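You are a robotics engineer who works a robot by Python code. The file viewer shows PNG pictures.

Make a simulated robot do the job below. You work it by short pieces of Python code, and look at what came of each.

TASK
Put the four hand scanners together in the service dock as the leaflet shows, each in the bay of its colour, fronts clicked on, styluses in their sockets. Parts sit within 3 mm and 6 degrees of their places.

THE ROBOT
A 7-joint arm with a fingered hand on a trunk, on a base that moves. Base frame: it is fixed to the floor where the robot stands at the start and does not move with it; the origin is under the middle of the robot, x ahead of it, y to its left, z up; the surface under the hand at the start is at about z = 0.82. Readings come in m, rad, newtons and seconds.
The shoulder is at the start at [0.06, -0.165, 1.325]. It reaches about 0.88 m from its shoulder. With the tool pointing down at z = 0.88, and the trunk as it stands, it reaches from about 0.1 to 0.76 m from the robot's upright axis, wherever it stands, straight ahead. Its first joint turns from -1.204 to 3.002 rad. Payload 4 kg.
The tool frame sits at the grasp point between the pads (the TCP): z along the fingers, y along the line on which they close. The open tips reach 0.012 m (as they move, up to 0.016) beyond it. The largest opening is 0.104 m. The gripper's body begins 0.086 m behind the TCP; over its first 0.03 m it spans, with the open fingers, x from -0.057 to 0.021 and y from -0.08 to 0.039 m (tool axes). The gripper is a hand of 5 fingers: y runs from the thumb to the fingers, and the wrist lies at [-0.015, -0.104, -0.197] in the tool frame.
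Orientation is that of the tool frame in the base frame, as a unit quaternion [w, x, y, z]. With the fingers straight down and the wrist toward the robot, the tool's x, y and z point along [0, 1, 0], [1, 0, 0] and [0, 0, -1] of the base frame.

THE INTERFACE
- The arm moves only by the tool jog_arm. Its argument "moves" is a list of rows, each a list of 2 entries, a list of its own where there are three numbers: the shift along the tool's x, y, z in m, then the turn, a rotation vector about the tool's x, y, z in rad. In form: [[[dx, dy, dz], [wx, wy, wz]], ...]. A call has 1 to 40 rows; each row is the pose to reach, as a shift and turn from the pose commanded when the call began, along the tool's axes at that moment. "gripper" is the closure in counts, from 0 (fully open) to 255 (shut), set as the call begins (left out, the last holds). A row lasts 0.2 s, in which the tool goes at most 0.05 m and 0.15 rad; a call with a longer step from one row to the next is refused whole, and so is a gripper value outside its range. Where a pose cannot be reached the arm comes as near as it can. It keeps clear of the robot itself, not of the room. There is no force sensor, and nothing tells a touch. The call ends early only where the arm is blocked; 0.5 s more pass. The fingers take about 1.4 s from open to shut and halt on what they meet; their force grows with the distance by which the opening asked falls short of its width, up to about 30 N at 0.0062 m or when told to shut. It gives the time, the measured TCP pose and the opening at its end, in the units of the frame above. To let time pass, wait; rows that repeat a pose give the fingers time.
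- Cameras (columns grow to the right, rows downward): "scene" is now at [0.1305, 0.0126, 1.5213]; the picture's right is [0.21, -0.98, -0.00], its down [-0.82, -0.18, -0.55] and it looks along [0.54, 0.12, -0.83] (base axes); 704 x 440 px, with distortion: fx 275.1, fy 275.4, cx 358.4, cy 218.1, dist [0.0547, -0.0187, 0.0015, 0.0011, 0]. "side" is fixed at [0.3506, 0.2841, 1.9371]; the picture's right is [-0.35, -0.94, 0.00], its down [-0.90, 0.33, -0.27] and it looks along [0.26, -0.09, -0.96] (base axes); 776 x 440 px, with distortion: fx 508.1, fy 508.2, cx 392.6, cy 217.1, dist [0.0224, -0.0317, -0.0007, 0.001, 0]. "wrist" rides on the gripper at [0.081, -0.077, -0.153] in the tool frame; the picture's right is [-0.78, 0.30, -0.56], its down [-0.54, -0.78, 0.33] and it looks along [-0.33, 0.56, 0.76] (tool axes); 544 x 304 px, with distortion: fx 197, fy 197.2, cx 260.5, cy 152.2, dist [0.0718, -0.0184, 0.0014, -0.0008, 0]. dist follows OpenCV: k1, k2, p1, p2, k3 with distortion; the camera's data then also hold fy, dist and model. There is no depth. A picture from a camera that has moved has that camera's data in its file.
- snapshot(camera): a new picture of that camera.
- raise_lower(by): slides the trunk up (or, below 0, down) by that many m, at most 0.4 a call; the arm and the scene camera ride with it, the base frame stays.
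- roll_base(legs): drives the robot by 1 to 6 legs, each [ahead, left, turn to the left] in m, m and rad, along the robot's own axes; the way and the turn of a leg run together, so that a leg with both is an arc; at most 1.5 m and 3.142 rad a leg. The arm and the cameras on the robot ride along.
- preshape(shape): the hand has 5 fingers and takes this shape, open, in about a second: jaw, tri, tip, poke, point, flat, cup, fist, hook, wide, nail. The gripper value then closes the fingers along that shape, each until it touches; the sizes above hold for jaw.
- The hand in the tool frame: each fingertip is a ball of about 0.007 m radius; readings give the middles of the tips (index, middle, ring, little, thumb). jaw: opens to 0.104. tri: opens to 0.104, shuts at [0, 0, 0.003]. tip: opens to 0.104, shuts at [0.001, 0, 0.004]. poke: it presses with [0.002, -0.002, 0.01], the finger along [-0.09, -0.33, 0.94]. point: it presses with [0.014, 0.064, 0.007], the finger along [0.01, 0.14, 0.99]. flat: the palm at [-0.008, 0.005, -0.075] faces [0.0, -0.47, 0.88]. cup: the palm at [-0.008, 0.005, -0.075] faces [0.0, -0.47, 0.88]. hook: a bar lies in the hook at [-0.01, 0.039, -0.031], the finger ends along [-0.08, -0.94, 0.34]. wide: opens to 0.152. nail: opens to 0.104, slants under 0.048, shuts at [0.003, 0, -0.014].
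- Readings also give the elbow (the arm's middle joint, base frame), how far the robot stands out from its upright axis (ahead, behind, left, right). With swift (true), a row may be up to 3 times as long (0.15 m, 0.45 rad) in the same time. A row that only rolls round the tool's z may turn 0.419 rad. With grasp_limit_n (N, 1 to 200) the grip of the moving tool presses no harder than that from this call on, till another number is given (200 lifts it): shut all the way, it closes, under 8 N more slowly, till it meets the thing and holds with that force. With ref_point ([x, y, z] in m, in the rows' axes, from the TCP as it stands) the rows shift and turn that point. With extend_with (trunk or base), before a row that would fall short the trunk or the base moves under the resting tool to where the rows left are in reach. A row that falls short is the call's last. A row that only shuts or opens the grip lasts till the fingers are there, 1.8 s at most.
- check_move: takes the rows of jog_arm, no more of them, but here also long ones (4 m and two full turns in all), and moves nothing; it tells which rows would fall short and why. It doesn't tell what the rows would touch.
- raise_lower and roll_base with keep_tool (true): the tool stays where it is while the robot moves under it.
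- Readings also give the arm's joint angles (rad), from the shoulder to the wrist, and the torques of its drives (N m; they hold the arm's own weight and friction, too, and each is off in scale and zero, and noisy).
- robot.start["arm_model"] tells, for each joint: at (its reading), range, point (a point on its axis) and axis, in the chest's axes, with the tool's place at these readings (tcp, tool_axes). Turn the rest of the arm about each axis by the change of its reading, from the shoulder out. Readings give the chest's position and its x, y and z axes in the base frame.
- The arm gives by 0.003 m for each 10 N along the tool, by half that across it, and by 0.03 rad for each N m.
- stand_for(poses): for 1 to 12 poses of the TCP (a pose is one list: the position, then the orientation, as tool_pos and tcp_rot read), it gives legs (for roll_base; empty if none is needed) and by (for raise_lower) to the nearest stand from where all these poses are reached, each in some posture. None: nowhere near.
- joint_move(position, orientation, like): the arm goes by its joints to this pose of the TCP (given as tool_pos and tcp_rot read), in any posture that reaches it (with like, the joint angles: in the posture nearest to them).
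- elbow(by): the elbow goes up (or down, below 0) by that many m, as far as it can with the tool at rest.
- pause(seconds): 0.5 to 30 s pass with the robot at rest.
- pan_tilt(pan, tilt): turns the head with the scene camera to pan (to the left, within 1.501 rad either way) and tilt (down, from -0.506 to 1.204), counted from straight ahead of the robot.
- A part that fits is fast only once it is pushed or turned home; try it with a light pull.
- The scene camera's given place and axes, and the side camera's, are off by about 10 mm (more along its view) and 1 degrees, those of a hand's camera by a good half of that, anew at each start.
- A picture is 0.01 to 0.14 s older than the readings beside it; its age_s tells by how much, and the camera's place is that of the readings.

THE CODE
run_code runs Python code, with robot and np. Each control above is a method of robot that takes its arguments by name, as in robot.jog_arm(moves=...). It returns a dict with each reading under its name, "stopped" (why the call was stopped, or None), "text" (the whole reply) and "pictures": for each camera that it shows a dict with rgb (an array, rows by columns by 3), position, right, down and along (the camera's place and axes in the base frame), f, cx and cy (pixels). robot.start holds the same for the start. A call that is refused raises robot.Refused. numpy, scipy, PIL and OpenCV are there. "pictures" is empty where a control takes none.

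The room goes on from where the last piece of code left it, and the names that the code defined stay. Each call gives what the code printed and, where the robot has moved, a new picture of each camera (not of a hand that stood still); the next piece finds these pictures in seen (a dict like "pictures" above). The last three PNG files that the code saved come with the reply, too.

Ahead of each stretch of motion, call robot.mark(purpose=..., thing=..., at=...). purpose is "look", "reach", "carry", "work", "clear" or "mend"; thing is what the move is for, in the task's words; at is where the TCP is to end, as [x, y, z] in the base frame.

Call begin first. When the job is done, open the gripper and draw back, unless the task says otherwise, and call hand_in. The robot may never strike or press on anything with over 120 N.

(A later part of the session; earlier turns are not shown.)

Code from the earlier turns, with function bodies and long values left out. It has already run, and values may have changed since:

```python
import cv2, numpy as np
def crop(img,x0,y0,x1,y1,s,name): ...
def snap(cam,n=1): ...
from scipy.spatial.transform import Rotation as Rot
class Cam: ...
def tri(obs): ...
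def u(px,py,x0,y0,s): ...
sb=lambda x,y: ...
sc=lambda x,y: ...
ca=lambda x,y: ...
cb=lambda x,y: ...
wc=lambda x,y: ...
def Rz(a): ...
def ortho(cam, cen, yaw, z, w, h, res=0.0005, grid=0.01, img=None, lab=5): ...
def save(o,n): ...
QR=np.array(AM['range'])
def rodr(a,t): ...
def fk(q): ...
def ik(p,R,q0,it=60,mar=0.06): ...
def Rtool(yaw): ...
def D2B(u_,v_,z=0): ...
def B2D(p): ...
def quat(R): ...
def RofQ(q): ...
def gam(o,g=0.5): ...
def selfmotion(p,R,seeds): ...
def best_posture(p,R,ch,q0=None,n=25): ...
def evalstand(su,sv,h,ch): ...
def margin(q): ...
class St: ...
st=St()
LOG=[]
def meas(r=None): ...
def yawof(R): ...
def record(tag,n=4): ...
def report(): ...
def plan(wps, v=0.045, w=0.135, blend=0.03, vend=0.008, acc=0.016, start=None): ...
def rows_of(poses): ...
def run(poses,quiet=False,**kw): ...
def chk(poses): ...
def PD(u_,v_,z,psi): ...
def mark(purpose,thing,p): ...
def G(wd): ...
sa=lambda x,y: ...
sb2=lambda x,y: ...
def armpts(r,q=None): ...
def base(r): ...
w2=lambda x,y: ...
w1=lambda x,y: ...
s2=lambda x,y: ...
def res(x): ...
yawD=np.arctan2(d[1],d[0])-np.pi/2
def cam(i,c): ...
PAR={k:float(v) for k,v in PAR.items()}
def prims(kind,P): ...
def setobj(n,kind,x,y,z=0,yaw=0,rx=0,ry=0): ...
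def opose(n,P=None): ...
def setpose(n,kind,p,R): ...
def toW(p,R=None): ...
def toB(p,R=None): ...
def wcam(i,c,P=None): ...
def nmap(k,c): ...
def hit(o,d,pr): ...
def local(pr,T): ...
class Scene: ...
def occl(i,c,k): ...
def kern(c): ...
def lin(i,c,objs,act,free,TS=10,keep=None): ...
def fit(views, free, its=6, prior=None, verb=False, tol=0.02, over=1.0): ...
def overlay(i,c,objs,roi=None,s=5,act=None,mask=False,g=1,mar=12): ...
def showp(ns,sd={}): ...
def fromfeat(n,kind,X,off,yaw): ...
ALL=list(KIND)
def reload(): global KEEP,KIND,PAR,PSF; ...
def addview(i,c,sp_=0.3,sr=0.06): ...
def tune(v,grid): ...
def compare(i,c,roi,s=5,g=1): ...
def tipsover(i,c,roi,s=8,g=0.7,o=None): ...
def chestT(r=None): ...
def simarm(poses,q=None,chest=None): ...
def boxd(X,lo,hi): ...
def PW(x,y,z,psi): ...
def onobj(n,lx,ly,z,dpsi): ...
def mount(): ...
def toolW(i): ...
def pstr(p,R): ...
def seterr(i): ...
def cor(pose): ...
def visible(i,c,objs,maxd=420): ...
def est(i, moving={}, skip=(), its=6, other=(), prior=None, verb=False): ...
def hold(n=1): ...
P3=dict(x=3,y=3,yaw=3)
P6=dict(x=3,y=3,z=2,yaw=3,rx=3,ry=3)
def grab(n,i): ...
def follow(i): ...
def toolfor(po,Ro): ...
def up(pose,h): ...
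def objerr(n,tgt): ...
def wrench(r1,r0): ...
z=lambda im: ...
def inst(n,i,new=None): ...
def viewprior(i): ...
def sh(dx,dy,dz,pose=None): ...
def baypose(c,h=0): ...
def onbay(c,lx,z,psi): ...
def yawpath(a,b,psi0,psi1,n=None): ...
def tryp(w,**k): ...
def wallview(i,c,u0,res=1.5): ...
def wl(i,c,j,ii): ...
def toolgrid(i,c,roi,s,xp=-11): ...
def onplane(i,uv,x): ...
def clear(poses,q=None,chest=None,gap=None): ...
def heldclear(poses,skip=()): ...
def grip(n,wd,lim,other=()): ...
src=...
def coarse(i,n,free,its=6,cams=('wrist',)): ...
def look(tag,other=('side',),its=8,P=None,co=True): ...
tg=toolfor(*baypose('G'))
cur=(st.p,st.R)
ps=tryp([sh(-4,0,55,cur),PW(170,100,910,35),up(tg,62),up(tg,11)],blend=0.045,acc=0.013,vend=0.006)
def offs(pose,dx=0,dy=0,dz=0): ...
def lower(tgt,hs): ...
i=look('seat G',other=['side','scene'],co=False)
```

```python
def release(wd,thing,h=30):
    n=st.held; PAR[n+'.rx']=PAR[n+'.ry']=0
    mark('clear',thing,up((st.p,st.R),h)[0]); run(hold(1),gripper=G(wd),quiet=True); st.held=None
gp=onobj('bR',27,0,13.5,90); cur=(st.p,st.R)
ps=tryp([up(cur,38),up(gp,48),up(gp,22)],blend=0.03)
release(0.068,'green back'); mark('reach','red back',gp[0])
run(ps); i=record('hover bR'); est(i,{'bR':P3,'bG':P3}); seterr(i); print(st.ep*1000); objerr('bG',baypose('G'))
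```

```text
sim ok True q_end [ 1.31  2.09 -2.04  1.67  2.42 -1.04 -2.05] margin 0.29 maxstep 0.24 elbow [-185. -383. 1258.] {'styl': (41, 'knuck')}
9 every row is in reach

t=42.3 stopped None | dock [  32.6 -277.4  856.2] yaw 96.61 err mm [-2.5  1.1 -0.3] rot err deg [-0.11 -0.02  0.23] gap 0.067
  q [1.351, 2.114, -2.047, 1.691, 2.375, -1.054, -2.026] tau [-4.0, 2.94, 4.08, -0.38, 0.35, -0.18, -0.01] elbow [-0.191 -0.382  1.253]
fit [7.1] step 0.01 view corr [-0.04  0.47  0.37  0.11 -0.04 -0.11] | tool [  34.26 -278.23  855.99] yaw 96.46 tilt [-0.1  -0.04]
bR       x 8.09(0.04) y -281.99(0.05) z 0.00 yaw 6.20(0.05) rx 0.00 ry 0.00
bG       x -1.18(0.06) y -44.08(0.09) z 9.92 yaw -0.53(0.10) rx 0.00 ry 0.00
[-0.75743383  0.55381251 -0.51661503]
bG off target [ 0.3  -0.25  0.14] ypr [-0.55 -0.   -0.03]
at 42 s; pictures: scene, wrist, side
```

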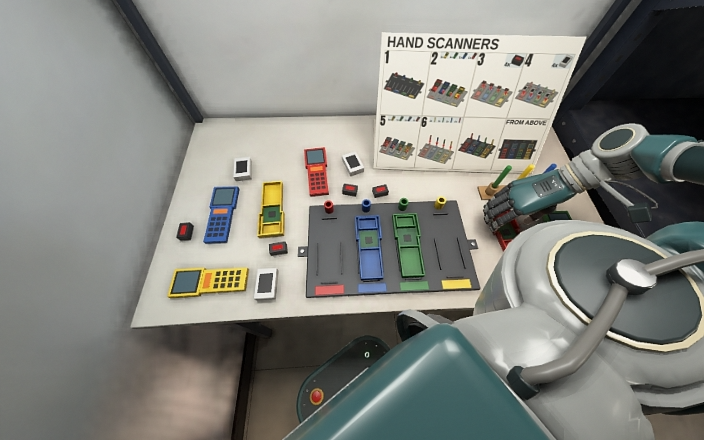

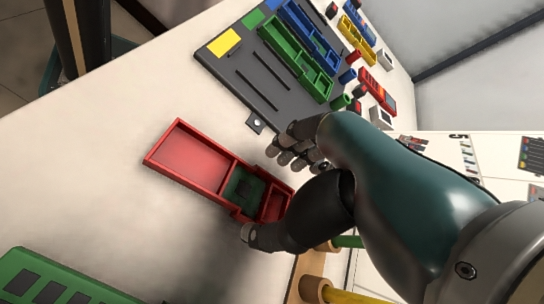

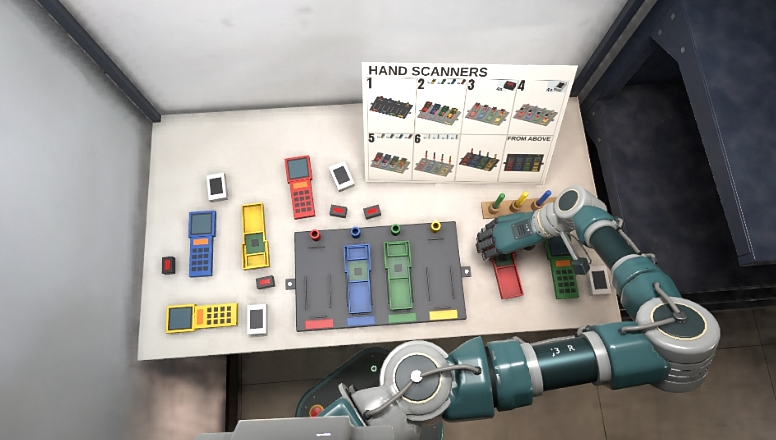

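```python
def grip(n,wd,lim,other=()):
    r=run(hold(1),gripper=G(wd),grasp_limit_n=lim); print(r['fingertips']); i=record('grip '+n); addview(i,'wrist')
    coarse(i,n,P3); est(i,{n:P3},its=3); est(i,{n:dict(x=1,y=1,z=0.5,yaw=1,rx=0.7,ry=0.5)},other=other,its=4); grab(n,i); seterr(i); return i
gp=onobj('bR',27,0,13.5,90)
run(plan([cor(gp)],vend=0.004,acc=0.006)); i=grip('bR',0.050,15)
tg=toolfor(*offs(baypose('R'),0,0.7)); cur=(st.p,st.R)
ps=tryp([sh(-3,0,52,cur),up(tg,42),up(tg,11)],blend=0.03,acc=0.013,vend=0.006); heldclear(ps)
ok=fit.cs[0]<8.5 and abs(st.rel[0][1])<2.5 and st.r['finger_gap']>0.0505
if ok:
    mark('carry','red back',tg[0]); run(ps); i=look('over bay R',other=['side','scene']); objerr('bR',baypose('R'))
```

```text
t=43.4 stopped None | dock [  34.3 -279.6  835.8] yaw 96.03 err mm [-1.5 -0.3  0.8] rot err deg [-0.24  0.05 -0.1 ] gap 0.067
  q [1.388, 2.077, -2.129, 1.651, 2.396, -1.018, -2.061] tau [-2.79, 1.9, 3.48, -0.76, 0.51, -0.22, -0.06] elbow [-0.183 -0.38   1.242]
t=44.7 stopped None | dock [  34.4 -279.7  835.9] yaw 96.03 err mm [-1.5 -0.4  0.9] rot err deg [-0.24  0.05 -0.1 ] gap 0.052
  q [1.388, 2.077, -2.128, 1.651, 2.396, -1.016, -2.059] tau [-3.4, 1.91, 3.58, -0.62, 0.47, -0.3, -0.04] elbow [-0.183 -0.38   1.242]
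[[0.0056, 0.0345, 0.0042], [-0.0113, 0.0341, 0.0036], [-0.0279, 0.0337, 0.0002], [-0.0418, 0.0315, -0.0137], [0.0012, -0.0346, 0.0024]]
fit [8.1] step 0.16 view corr [ 0.84  0.75 -0.61 -0.01  0.04 -0.06] | tool [  35.21 -280.16  836.  ] yaw 95.99 tilt [-0.25  0.1 ]
bR       x 7.84(0.05) y -281.28(0.05) z 0.00 yaw 4.80(0.05) rx 0.00 ry 0.00
fit [7.8] step 0.01 view corr [ 1.18  0.81 -0.49 -0.03  0.06 -0.02] | tool [  35.44 -280.1   836.06] yaw 96.03 tilt [-0.27  0.12]
bR       x 8.11(0.05) y -281.69(0.07) z 0.86(0.11) yaw 4.81(0.07) rx -0.40(0.11) ry -0.03(0.15)
in hand [27.31  1.35 14.26] [-1.23 -0.17 -0.14]
sim ok True q_end [ 1.04  1.3  -1.63  2.23  1.1  -0.57 -0.02] margin 0.21 maxstep 0.30 elbow [  30. -266. 1171.] {'styl': (40, 'knuck')}
15 every row is in reach

held {'dock': 6.5}
t=48.2 stopped None | dock [ 26.5 136.6 855.3] yaw 91.30 err mm [ 0.7  0.6 -0.8] rot err deg [0.02 0.09 0.06] gap 0.052
  q [1.035, 1.297, -1.637, 2.236, 1.068, -0.572, 0.01] tau [7.56, 4.86, 4.0, 2.77, -0.1, 0.95, -0.05] elbow [ 0.033 -0.266  1.175]
fit [7.3, 9.1, 7.6] step 0.02 view corr [-0.14 -0.27  0.39  0.08 -0.08 -0.08] | tool [ 26.1  136.89 854.94] yaw 91.32 tilt [0.14 0.12]
bR       x -0.29(0.03) y 136.53(0.07) z 18.92(0.10) yaw 1.11(0.07) rx -0.15(0.11) ry -1.25(0.14)
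in hand [26.37  0.21 15.08] [-0.2  -1.37 -0.29]
arm err [ 0.27  0.88 -1.11] [-0.03 -0.05  0.07]
bR off target [1.25 0.42 9.04] ypr [ 1.09 -1.25 -0.18]
at 48 s; pictures: scene, wrist, side
```

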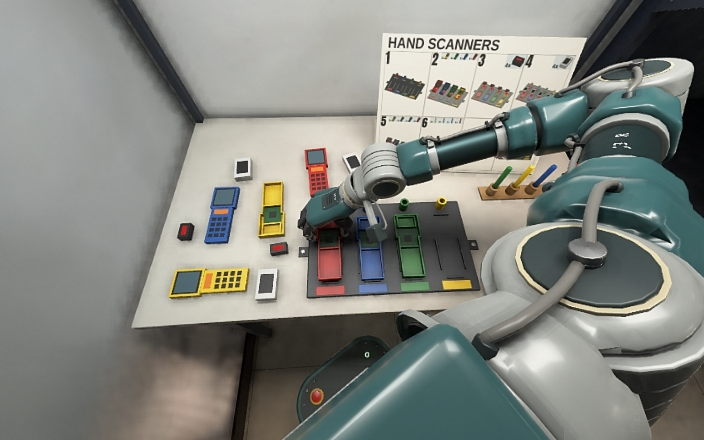

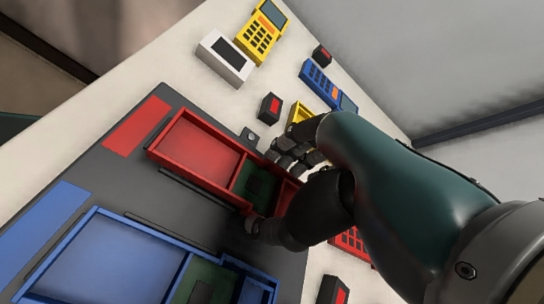

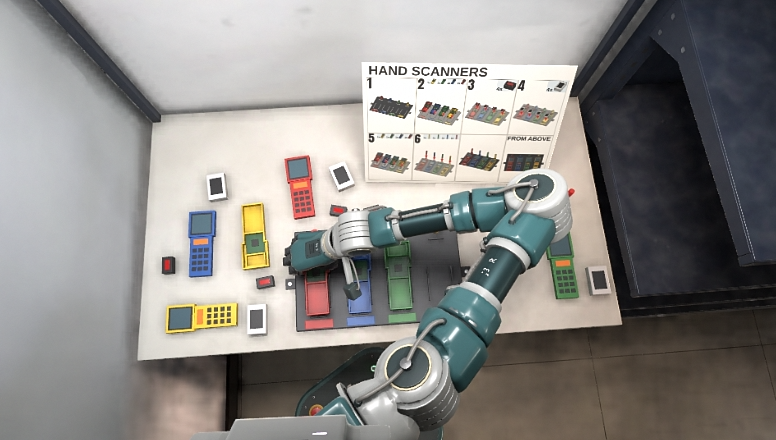

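```python
run(lower(offs(baypose('R'),-0.25),[8.5,7,4.5,2,0.5,-0.4])); i=look('seat R',other=['side','scene'],co=False); objerr('bR',baypose('R')); wrench(st.r,LOG[i-1]['r'])
def sweepq(tgt,chest,q0,n=40):
    # postures along the elbow's self-motion
    pc,Rc=chest; p=Rc.T@(tgt[0]-pc); R=Rc.T@tgt[1]; q,ok=ik(p,R,q0,200,mar=0)
    if not ok:return None
    out=[q]
    for sg in(1,-1):
        qq=q.copy();prev=None
        for k in range(n):
            pp,RR,P,A=fk(qq);J=np.r_[np.cross(A,pp-P).T,A.T];nv=np.linalg.svd(J)[2][-1]; nv=nv*np.sign(nv@prev) if prev is not None else nv*sg; prev=nv
            q2,ok=ik(p,R,qq+0.1*nv,6,mar=0.0)
            if not ok or np.linalg.norm(q2-qq)<0.03:break
            qq=q2;out.append(qq)
    mg=[np.minimum(q-QR[:,0],QR[:,1]-q).min() for q in out]; q=out[int(np.argmax(mg))]
    return round(max(mg),2),q.round(2),toW(pc+Rc@fk(q)[2][3]).round(0)
pc,Rc=chestT()
for dz in(0,0.05,0.1,0.15):
    ch=(pc+[0,0,dz],Rc); print(dz)
    print(' A place',sweepq(onbay('Y',50,23,-90),ch,[0.3,1.45,-0.95,2.24,0.95,-1.8,2.9]))
    print(' B pick ',sweepq(onobj('bY',28,0,13,90),ch,[1.3,1.2,-1.8,1.3,2.5,-1.8,-2.8]))
    print(' C pick ',sweepq(onobj('bY',28,0,13,90),ch,[1.0,0.2,-1.4,1.6,0.8,-1.9,2.9]))
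```

```text
t=50.3 stopped None | dock [ 23.7 135.1 845.7] yaw 90.49 err mm [-1.   0.1 -0.3] rot err deg [-0.16 -0.36  0.34] gap 0.0522
  q [1.011, 1.293, -1.642, 2.218, 1.058, -0.546, 0.023] tau [6.3, 4.86, 3.14, 3.06, -0.05, 0.72, -0.05] elbow [ 0.033 -0.262  1.172]
fit [7.7, 8.1, 7.3] step 0.03 view corr [-1.72  0.51  0.18  0.08 -0.15 -0.01] | tool [ 24.53 134.65 845.3 ] yaw 90.33 tilt [0.25 1.19]
bR       x -2.13(0.03) y 134.90(0.07) z 10.00(0.11) yaw -0.01(0.07) rx -0.16(0.10) ry -0.09(0.14)
in hand [26.35  0.34 14.84] [-0.34 -1.27 -0.42]
arm err [-0.13 -0.39 -0.73] [-0.1  -0.24  0.18]
bR off target [-0.58 -1.21  0.13] ypr [-0.03 -0.09 -0.19]
F [2.2 0.9 1.6] M [-0.13  0.34  0.2 ] | F only [1.1 0.4 1.7]
0
 A place (np.float64(0.07), array([-0.27,  1.32, -0.32,  2.26,  0.84, -1.93,  2.91]), array([ -51., -324., 1136.]))
 B pick  None
 C pick  None
0.05
 A place (np.float64(0.12), array([-0.2 ,  1.22, -0.47,  2.15,  0.71, -1.88,  2.88]), array([ -59., -315., 1154.]))
 B pick  None
 C pick  None
0.1
 A place (np.float64(0.18), array([-0.2 ,  1.1 , -0.52,  2.02,  0.59, -1.83,  2.83]), array([ -74., -304., 1167.]))
 B pick  None
 C pick  (np.float64(0.03), array([ 0.87,  0.15, -1.32,  1.06,  0.8 , -1.98,  2.97]), array([  16.,   71., 1116.]))
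0.15
 A place (np.float64(0.31), array([-0.26, -0.04,  0.42,  1.87, -0.58, -1.7 ,  1.66]), array([-284.,  -75., 1047.]))
 B pick  None
 C pick  (np.float64(0.13), array([ 0.78,  0.06, -1.22,  0.86,  0.62, -1.88,  2.86]), array([ -15.,   87., 1144.]))
at 50 s; pictures: scene, wrist, side
```

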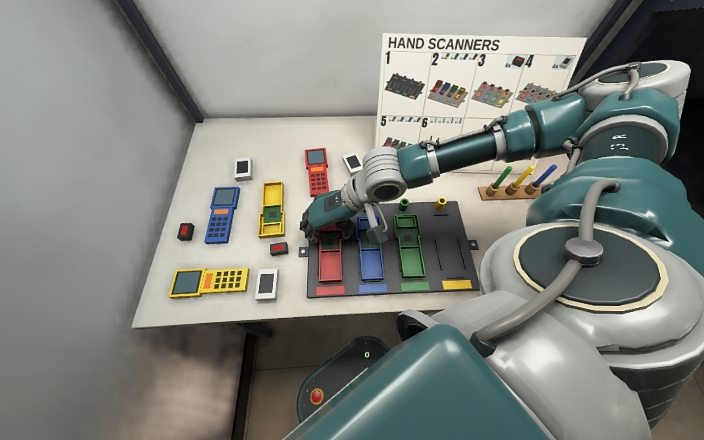

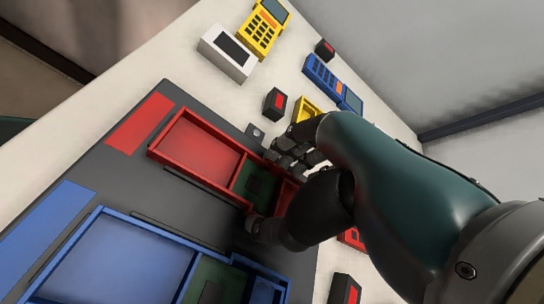

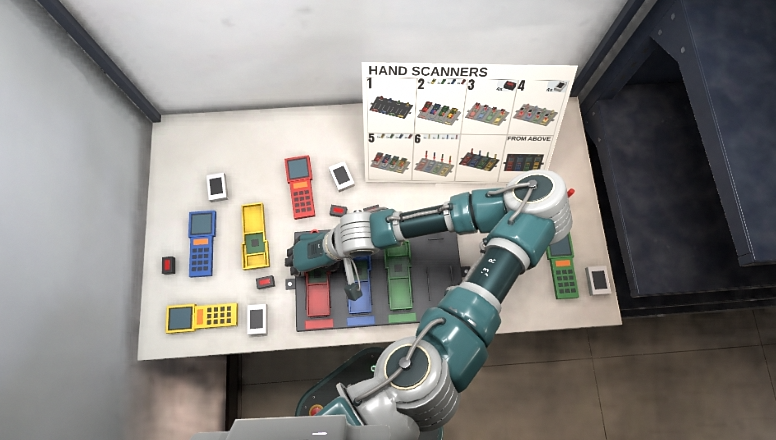

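```python
pc,Rc=chestT(); cur=(st.p,st.R)
for dz in(0.10,0.13,0.16):
    ch=(pc+[0,0,dz],Rc); s0=up(cur,dz*1000); print(dz)
    g_=onobj('bY',52,0,13.5,-90); d_=onbay('Y',52,23,-90)
    ps=plan([up(g_,40),g_],start=s0); q=clear(ps,chest=ch)
    for via in([PW(100,120,905,40),PW(90,-20,905,-25)],[PW(70,130,905,35),PW(50,-20,905,-30)],[PW(150,130,915,35),PW(130,-40,915,-35)]):
        ps=plan([up(g_,65)]+via+[up(d_,55),d_],start=g_,blend=0.04); clear(ps,q=q,chest=ch)
```

```text
0.1
sim ok True q_end [ 0.96  0.76 -1.67  1.65  1.08 -0.48 -0.05] margin 0.34 maxstep 0.13 elbow [  75. -115. 1180.] {}
sim ok True q_end [ 0.17  1.25 -0.99  2.01  0.74 -1.69  2.99] margin 0.00 maxstep 0.20 elbow [ -25. -295. 1210.] {}
sim ok True q_end [ 0.16  1.25 -0.98  2.01  0.74 -1.7   2.99] margin 0.00 maxstep 0.22 elbow [ -26. -295. 1210.] {}
sim ok True q_end [ 0.17  1.25 -1.    2.01  0.74 -1.69  2.99] margin 0.00 maxstep 0.18 elbow [ -25. -295. 1211.] {'leaflet': (84, 'fing')}
0.13
sim ok True q_end [ 0.93  0.72 -1.7   1.57  1.09 -0.41 -0.09] margin 0.34 maxstep 0.13 elbow [  71. -105. 1198.] {}
sim ok True q_end [ 0.07  1.16 -0.9   1.93  0.66 -1.68  2.95] margin 0.04 maxstep 0.21 elbow [ -39. -290. 1212.] {}
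sim ok True q_end [ 0.    1.14 -0.81  1.93  0.63 -1.71  2.91] margin 0.07 maxstep 0.22 elbow [ -48. -292. 1205.] {}
sim ok True q_end [ 0.14  1.18 -0.99  1.93  0.69 -1.66  2.97] margin 0.01 maxstep 0.19 elbow [ -30. -288. 1219.] {'leaflet': (84, 'fing')}
0.16
sim ok True q_end [ 0.91  0.67 -1.73  1.47  1.13 -0.35 -0.14] margin 0.35 maxstep 0.14 elbow [  67.  -93. 1216.] {}
sim ok True q_end [-0.09  1.03 -0.71  1.83  0.53 -1.7   2.84] margin 0.14 maxstep 0.21 elbow [ -70. -285. 1203.] {}
sim ok True q_end [-0.14  1.   -0.63  1.83  0.49 -1.72  2.8 ] margin 0.19 maxstep 0.23 elbow [ -81. -285. 1195.] {}
sim ok True q_end [-0.01  1.07 -0.81  1.83  0.58 -1.67  2.89] margin 0.10 maxstep 0.19 elbow [ -56. -284. 1214.] {'leaflet': (84, 'fing')}
at 50 s; pictures: none, as the robot has not moved
```

```python
release(0.068,'red back',150)
base(robot.raise_lower(by=0.15))
g_=onobj('bY',50,0,13.5,-90); d_=onbay('Y',50,23,-90)
via=[PW(70,130,905,35),PW(50,-20,905,-30)]
ps=plan([up(g_,45),up(g_,22)]); p2=plan([g_],start=ps[-1]); p3=plan([up(g_,65)]+via+[up(d_,55),d_],start=g_,blend=0.04)
al=ps+p2+p3; print(len(al)); clear(al); chk(al)
```

```text
None [0.2118, 0.3952, 0.266] [0.2188, 0.3902, 1.3773]
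t=53.8 stopped None | dock [ 23.  134.2 995.7] yaw 90.36 err mm [0. 0. 0.] rot err deg [0. 0. 0.] gap 0.0669
  q [1.051, 1.293, -1.681, 2.225, 1.056, -0.545, 0.037] tau [7.43, 4.7, 3.87, 3.26, -0.08, 0.72, 0.01] elbow [ 0.032 -0.264  1.323]
38
sim ok True q_end [-0.06  1.08 -0.75  1.88  0.57 -1.71  2.88] margin 0.10 maxstep 0.23 elbow [ -59. -290. 1204.] {}
every row is in reach
fingertips at the last pose, as now bent (base frame): [[0.541, 0.046, 0.839], [0.525, 0.051, 0.839], [0.508, 0.055, 0.843], [0.495, 0.059, 0.856], [0.56, 0.127, 0.84]]
at 54 s; pictures: scene, wrist, side
```

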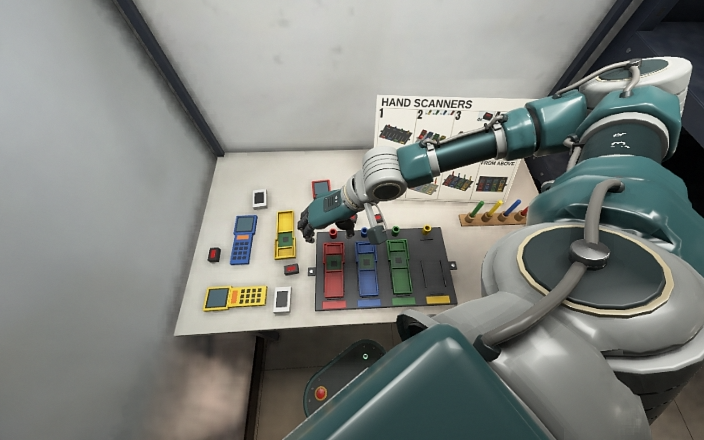

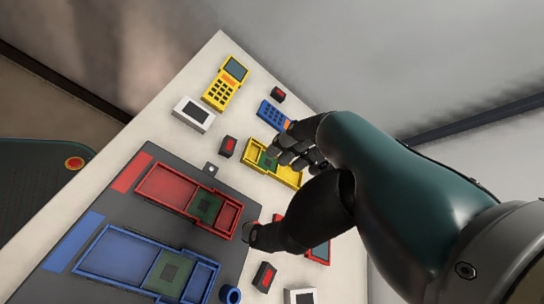

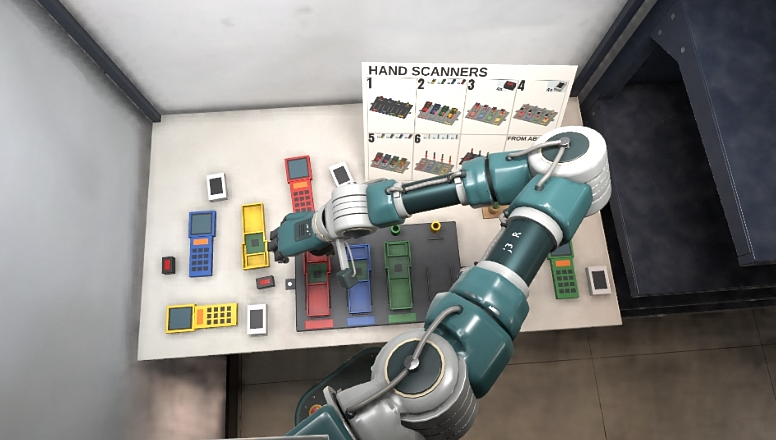

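```python
i=record('high'); est(i,{'bR':P3,'bY':P3}); objerr('bR',baypose('R'))
g_=onobj('bY',50,0,13.5,-90); mark('reach','yellow back',g_[0])
run(plan([up(g_,50),up(g_,22)])); i=record('hover bY'); est(i,{'bY':P3}); seterr(i); print(st.ep*1000)
```

```text
fit [6.0] step 0.03 view corr [-0.54 -0.31  0.21  0.1  -0.06  0.03] | tool [ 24.12 134.48 994.  ] yaw 90.36 tilt [0.29 1.23]
bR       x -2.10(0.05) y 134.90(0.04) z 10.00 yaw -0.10(0.04) rx 0.00 ry 0.00
bY       x 112.92(0.07) y 275.61(0.08) z 0.00 yaw 183.50(0.09) rx 0.00 ry 0.00
bR off target [-0.56 -1.21  0.13] ypr [-0.12 -0.   -0.03]
t=55.6 stopped None | dock [ 64.6 273.9 855.8] yaw 93.27 err mm [ 1.6  1.3 -0.7] rot err deg [ 0.21  0.15 -0.24] gap 0.0669
  q [0.939, 0.726, -1.696, 1.585, 1.075, -0.417, -0.063] tau [11.67, 1.99, 4.61, 2.89, -0.21, 0.85, -0.03] elbow [ 0.073 -0.104  1.218]
fit [8.4] step 0.07 view corr [-0.23  0.05  0.35  0.11 -0.   -0.17] | tool [ 64.62 272.92 855.58] yaw 93.15 tilt [0.29 0.22]
bY       x 112.96(0.05) y 275.02(0.07) z 0.00 yaw 183.40(0.06) rx 0.00 ry 0.00
[ 1.64943523 -0.11259312 -0.9250237 ]
at 56 s; pictures: scene, wrist, side
```

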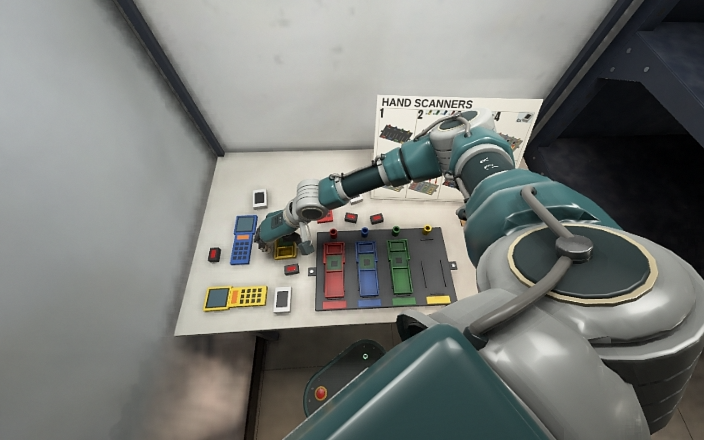

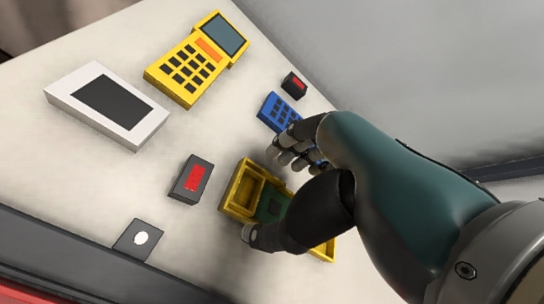

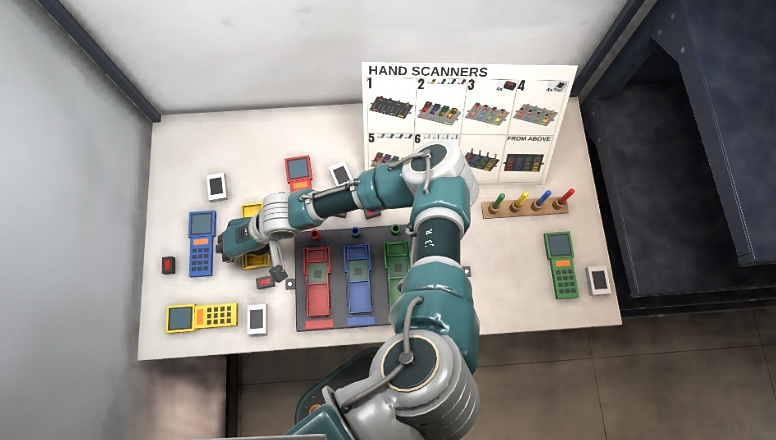

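```python
g_=onobj('bY',50,0,13.5,-90)
run(plan([cor(g_)],vend=0.004,acc=0.006)); i=grip('bY',0.050,15,other=['side','scene'])
tg=toolfor(*baypose('Y')); cur=(st.p,st.R)
ps=tryp([up(cur,68),PW(70,130,908,35),PW(50,-20,908,-30),up(tg,55),up(tg,12)],blend=0.04,acc=0.013,vend=0.006); heldclear(ps)
save(tipsover(i,'wrist',(180,100,380,290),s=6,o=overlay(i,'wrist',ALL,roi=(180,100,380,290),s=6,g=0.7)),'a.png')
```

```text
t=56.7 stopped None | dock [ 63.1 271.5 835.2] yaw 93.27 err mm [ 1.7 -0.1 -0.2] rot err deg [ 0.11  0.53 -0.49] gap 0.0669
  q [0.913, 0.698, -1.707, 1.531, 1.084, -0.389, -0.086] tau [11.75, 1.86, 4.01, 2.81, -0.17, 0.87, -0.05] elbow [ 0.071 -0.099  1.205]
t=58.0 stopped None | dock [ 63.3 271.8 835.4] yaw 93.27 err mm [ 1.8  0.1 -0. ] rot err deg [ 0.11  0.53 -0.49] gap 0.0514
  q [0.913, 0.698, -1.707, 1.531, 1.082, -0.389, -0.086] tau [12.26, 2.46, 4.01, 2.86, -0.04, 0.79, -0.08] elbow [ 0.071 -0.099  1.205]
[[0.0063, 0.0338, 0.0035], [-0.0105, 0.0336, 0.0042], [-0.0266, 0.0339, 0.0001], [-0.0432, 0.031, -0.0115], [0.0009, -0.0337, 0.0036]]
fit [8.0] step 0.08 view corr [ 0.25 -0.78  0.16  0.11 -0.12 -0.06] | tool [ 62.81 272.12 835.4 ] yaw 93.16 tilt [-0.08  0.21]
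bY       x 112.50(0.05) y 274.54(0.06) z 0.00 yaw 182.10(0.05) rx 0.00 ry 0.00
fit [7.8, 13.3, 7.1] step 0.03 view corr [ 0.28 -0.78  0.34  0.08 -0.13 -0.05] | tool [ 62.86 272.03 835.54] yaw 93.16 tilt [-0.11  0.21]
bY       x 112.33(0.15) y 274.29(0.12) z 0.45(0.21) yaw 182.16(0.06) rx 0.15(0.22) ry -0.13(0.12)
in hand [-49.58  -0.45  13.9 ] [1.7899e+02 8.0000e-02 4.0000e-02]
sim ok True q_end [-0.07  1.11 -0.74  1.93  0.58 -1.72  2.88] margin 0.11 maxstep 0.24 elbow [ -58. -293. 1214.] {}
30 every row is in reach

held {'dock': 7.4, 'm2': 20.8}
at 58 s; pictures: scene, wrist, side, a.png
```

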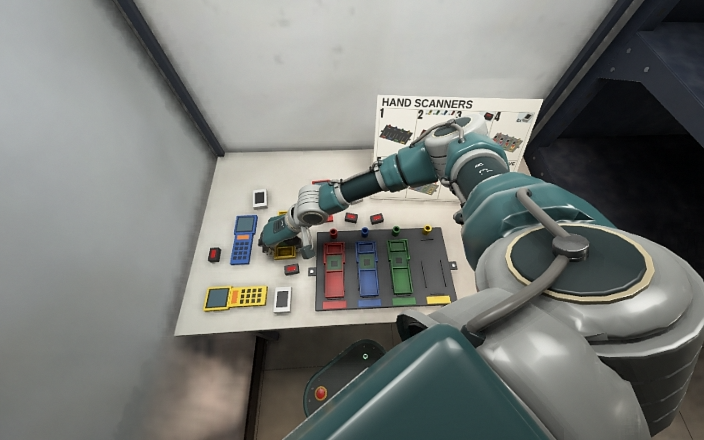

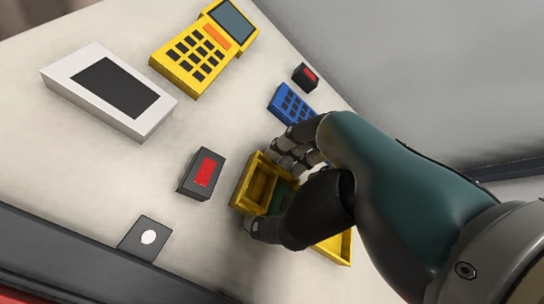

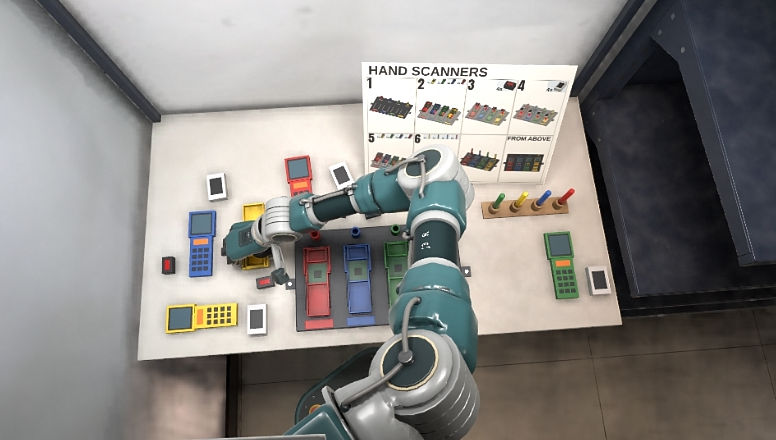

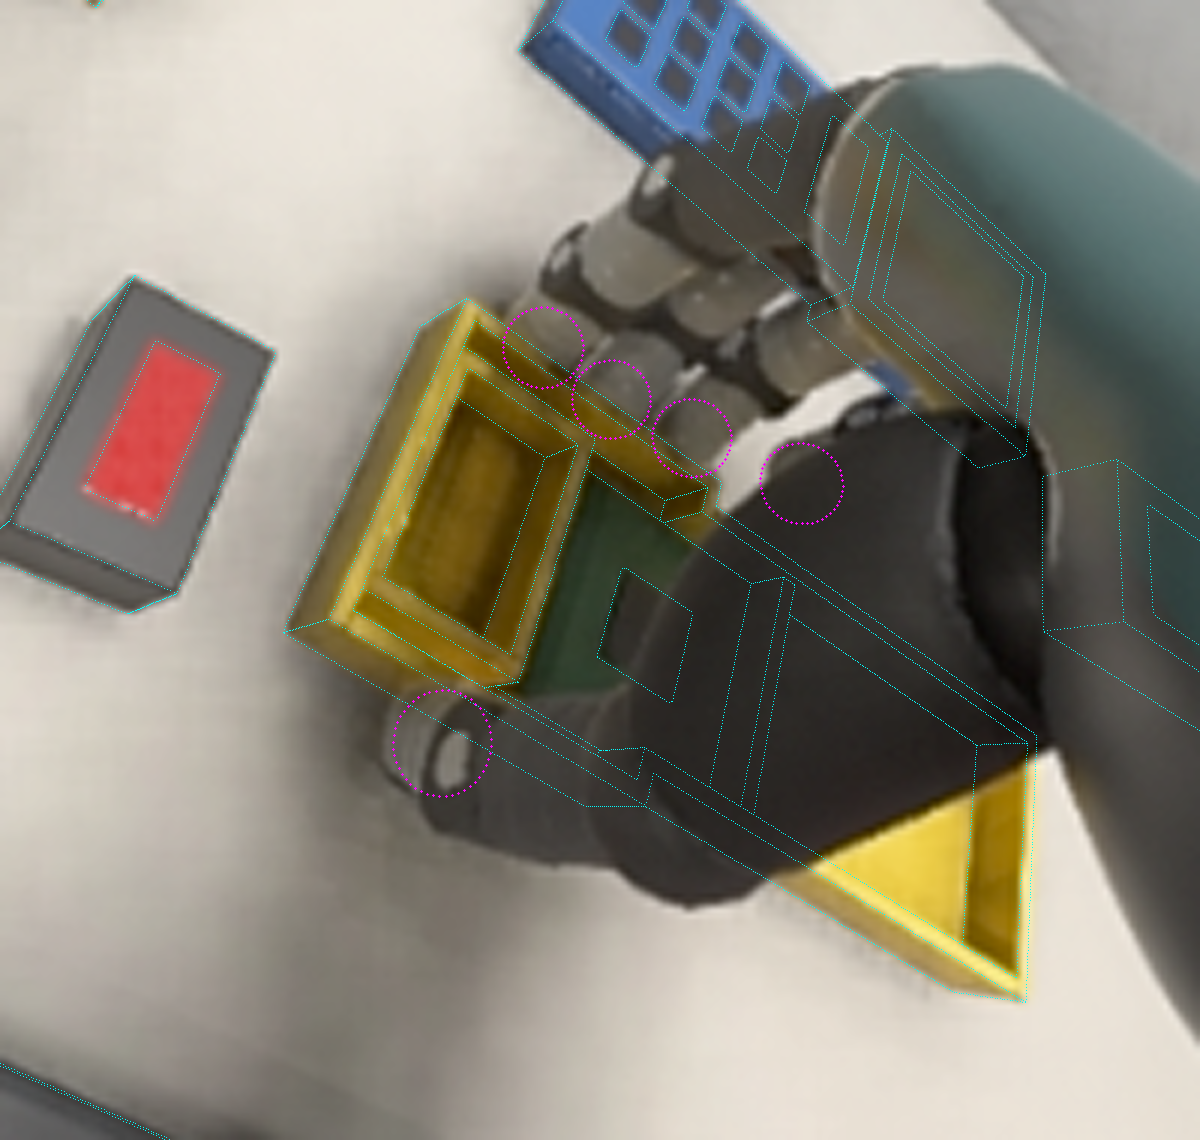

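```python
ps=plan([up(cur,68),PW(70,130,908,35),PW(50,-20,908,-30),up(tg,55),up(tg,14)],blend=0.04,acc=0.013,vend=0.006)
mark('carry','yellow back',tg[0]); run(ps); i=look('over bay Y',other=['side','scene']); objerr('bY',baypose('Y'))
save(overlay(i,'wrist',ALL,roi=(100,40,400,300),s=5,g=0.7,mask=True),'a.png')
```

```text
t=64.5 stopped None | dock [  48.  -132.8  857.4] yaw -89.05 err mm [-0.2  0.5 -1.3] rot err deg [ 0.11  0.21 -0.08] gap 0.0522
  q [-0.066, 1.108, -0.744, 1.937, 0.586, -1.73, 2.889] tau [2.49, 11.28, 2.44, 3.58, -0.26, -0.73, -0.04] elbow [-0.054 -0.295  1.211]
fit [8.9, 8.5, 8.3] step 0.02 view corr [0.   0.72 1.13 0.01 0.14 0.08] | tool [  46.48 -131.84  858.32] yaw -89.05 tilt [0.15 0.26]
bY       x -2.00(0.15) y -131.98(0.11) z 19.89(0.19) yaw -0.52(0.05) rx 0.55(0.17) ry -3.01(0.09)
in hand [-48.4   -0.61  17.64] [178.54  -3.27   0.4 ]
arm err [-1.62  1.52 -0.38] [ 0.16  0.34 -0.08]
bY off target [-0.55  1.81 10.17] ypr [-0.54 -3.01  0.52]
at 65 s; pictures: scene, wrist, side, a.png
```

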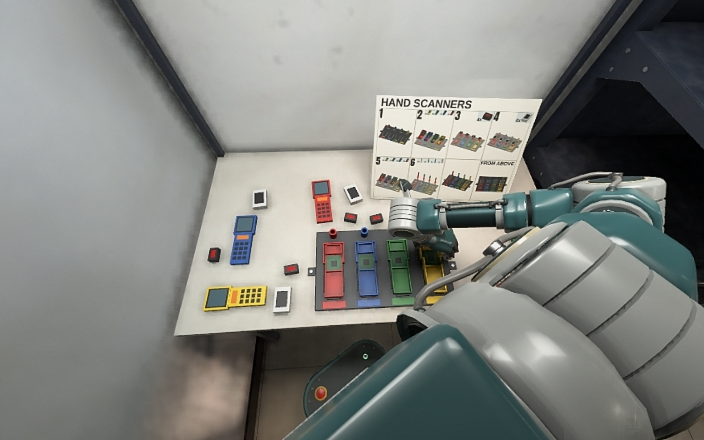

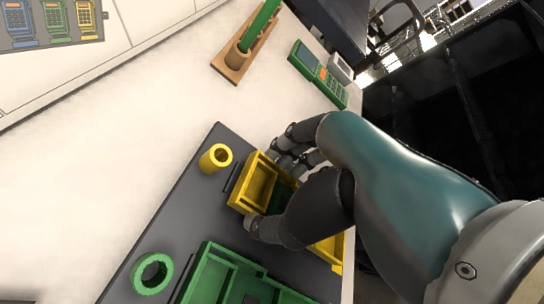

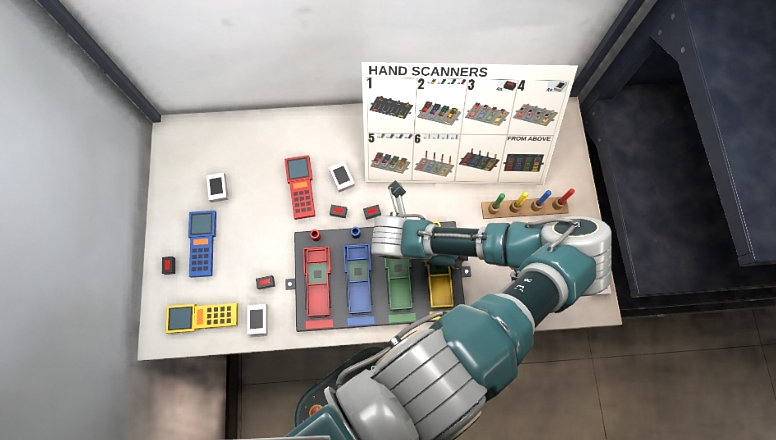

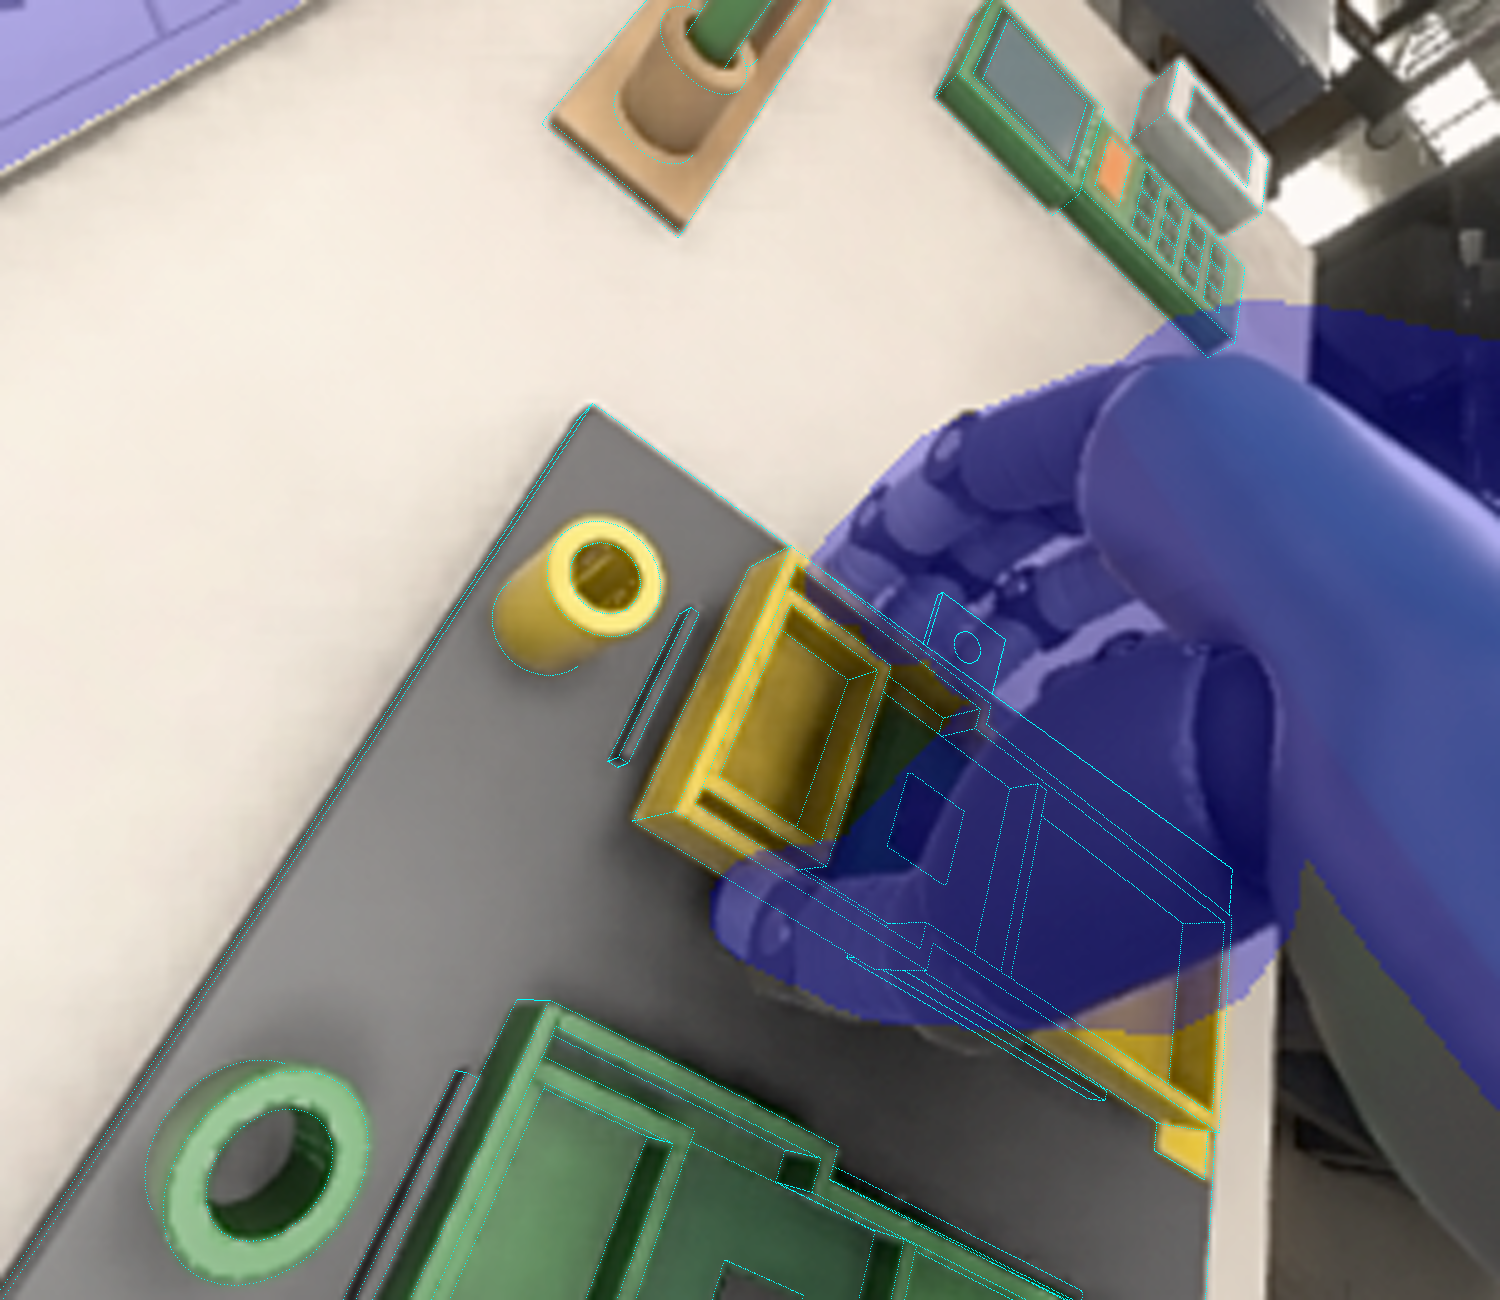

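```python
def tilt(pose,ry=0,rx=0,yaw=0): return (pose[0],pose[1]@Rot.from_euler('ZYX',[yaw,ry,rx],degrees=True).as_matrix())
run(lower(tilt(offs(baypose('Y'),-0.1),-1.8),[9.5])+lower(tilt(offs(baypose('Y'),-0.1),-0.8),[8,7])); i=look('rim Y',other=['side','scene'],co=False); objerr('bY',baypose('Y'))
```

```text
t=65.5 stopped None | dock [  48.9 -134.6  852.1] yaw -88.69 err mm [-0.3 -0.  -1.5] rot err deg [ 0.24  0.38 -0.25] gap 0.0522
  q [-0.051, 1.096, -0.745, 1.901, 0.609, -1.733, 2.84] tau [2.77, 10.84, 2.13, 2.88, -0.44, -0.67, -0.07] elbow [-0.056 -0.288  1.211]
fit [9.2, 9.0, 8.0] step 0.09 view corr [-0.07 -0.73 -0.21 -0.02  0.31 -0.02] | tool [  47.12 -133.04  852.39] yaw -88.69 tilt [-0.34  2.81]
bY       x -2.18(0.15) y -134.25(0.11) z 14.85(0.17) yaw 0.53(0.05) rx 0.09(0.18) ry -1.80(0.08)
in hand [-4.844e+01  1.000e-02  1.895e+01] [179.21  -4.62   0.4 ]
arm err [-2.06  1.53 -1.26] [ 0.19  0.68 -0.25]
bY off target [-0.73 -0.46  5.12] ypr [ 0.51 -1.8   0.06]
at 65 s; pictures: scene, wrist, side
```

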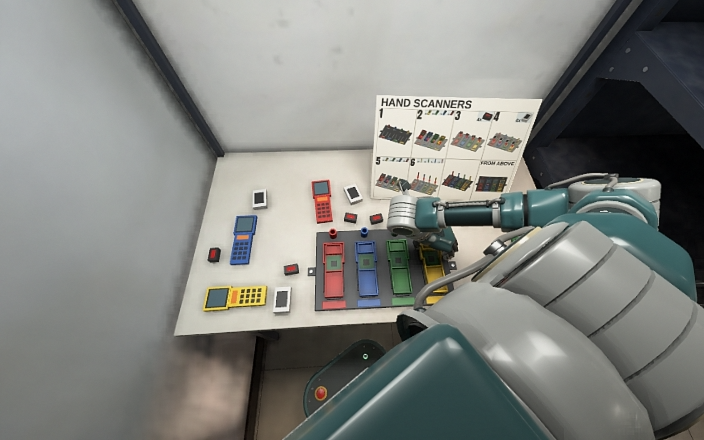

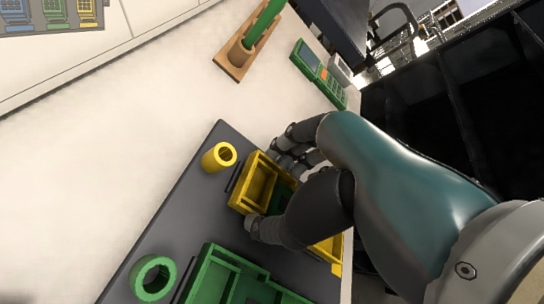

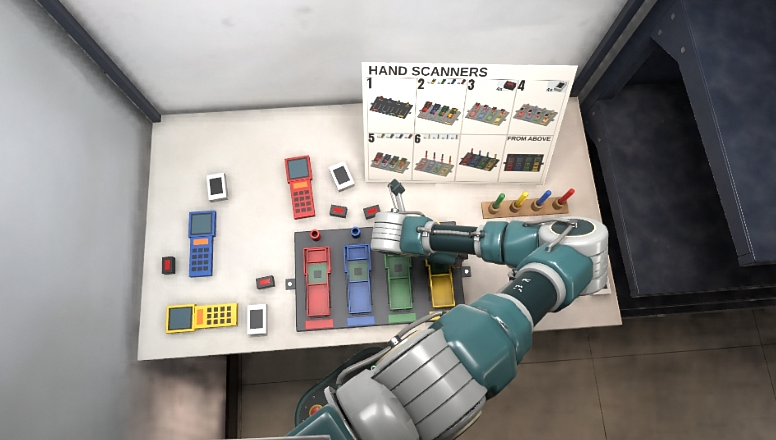

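```python
run([sh(0.3,0.3,-2),sh(0.3,0.3,-4.5),sh(0.3,0.3,-6.3),sh(0.3,0.3,-7.3)])
p,R=toolW(i); st.rel=(R.T@(baypose('Y')[0]+[-0.4,0,6.7]-p),R.T@baypose('Y')[1])
i=look('seat Y',other=['side','scene']); objerr('bY',baypose('Y')); wrench(st.r,LOG[i-1]['r'])
```

```text
t=66.6 stopped None | dock [  48.4 -134.2  845.9] yaw -88.82 err mm [-1.1  0.  -0.4] rot err deg [ 0.1   0.47 -0.37] gap 0.0524
  q [-0.045, 1.079, -0.75, 1.878, 0.597, -1.726, 2.831] tau [3.23, 9.7, 1.98, 3.29, -0.13, -0.48, -0.09] elbow [-0.06  -0.286  1.204]
fit [8.8, 8.5, 8.5] step 0.07 view corr [-0.43  0.24 -0.52 -0.02  0.36  0.07] | tool [  47.41 -132.37  845.69] yaw -88.62 tilt [-0.41  2.88]
bY       x -2.17(0.16) y -133.72(0.12) z 10.25(0.19) yaw 0.73(0.05) rx 0.14(0.18) ry 0.27(0.10)
in hand [-48.81   0.07  16.92] [179.35  -2.62   0.51]
arm err [-2.08  1.91 -0.66] [ 0.12  0.76 -0.18]
bY off target [-0.72  0.07  0.53] ypr [0.72 0.27 0.11]
F [-0.3 -2.9  1.1] M [ 0.43 -0.25  0.19] | F only [ 0.8 -1.5 -0.1]
at 67 s; pictures: scene, wrist, side
```

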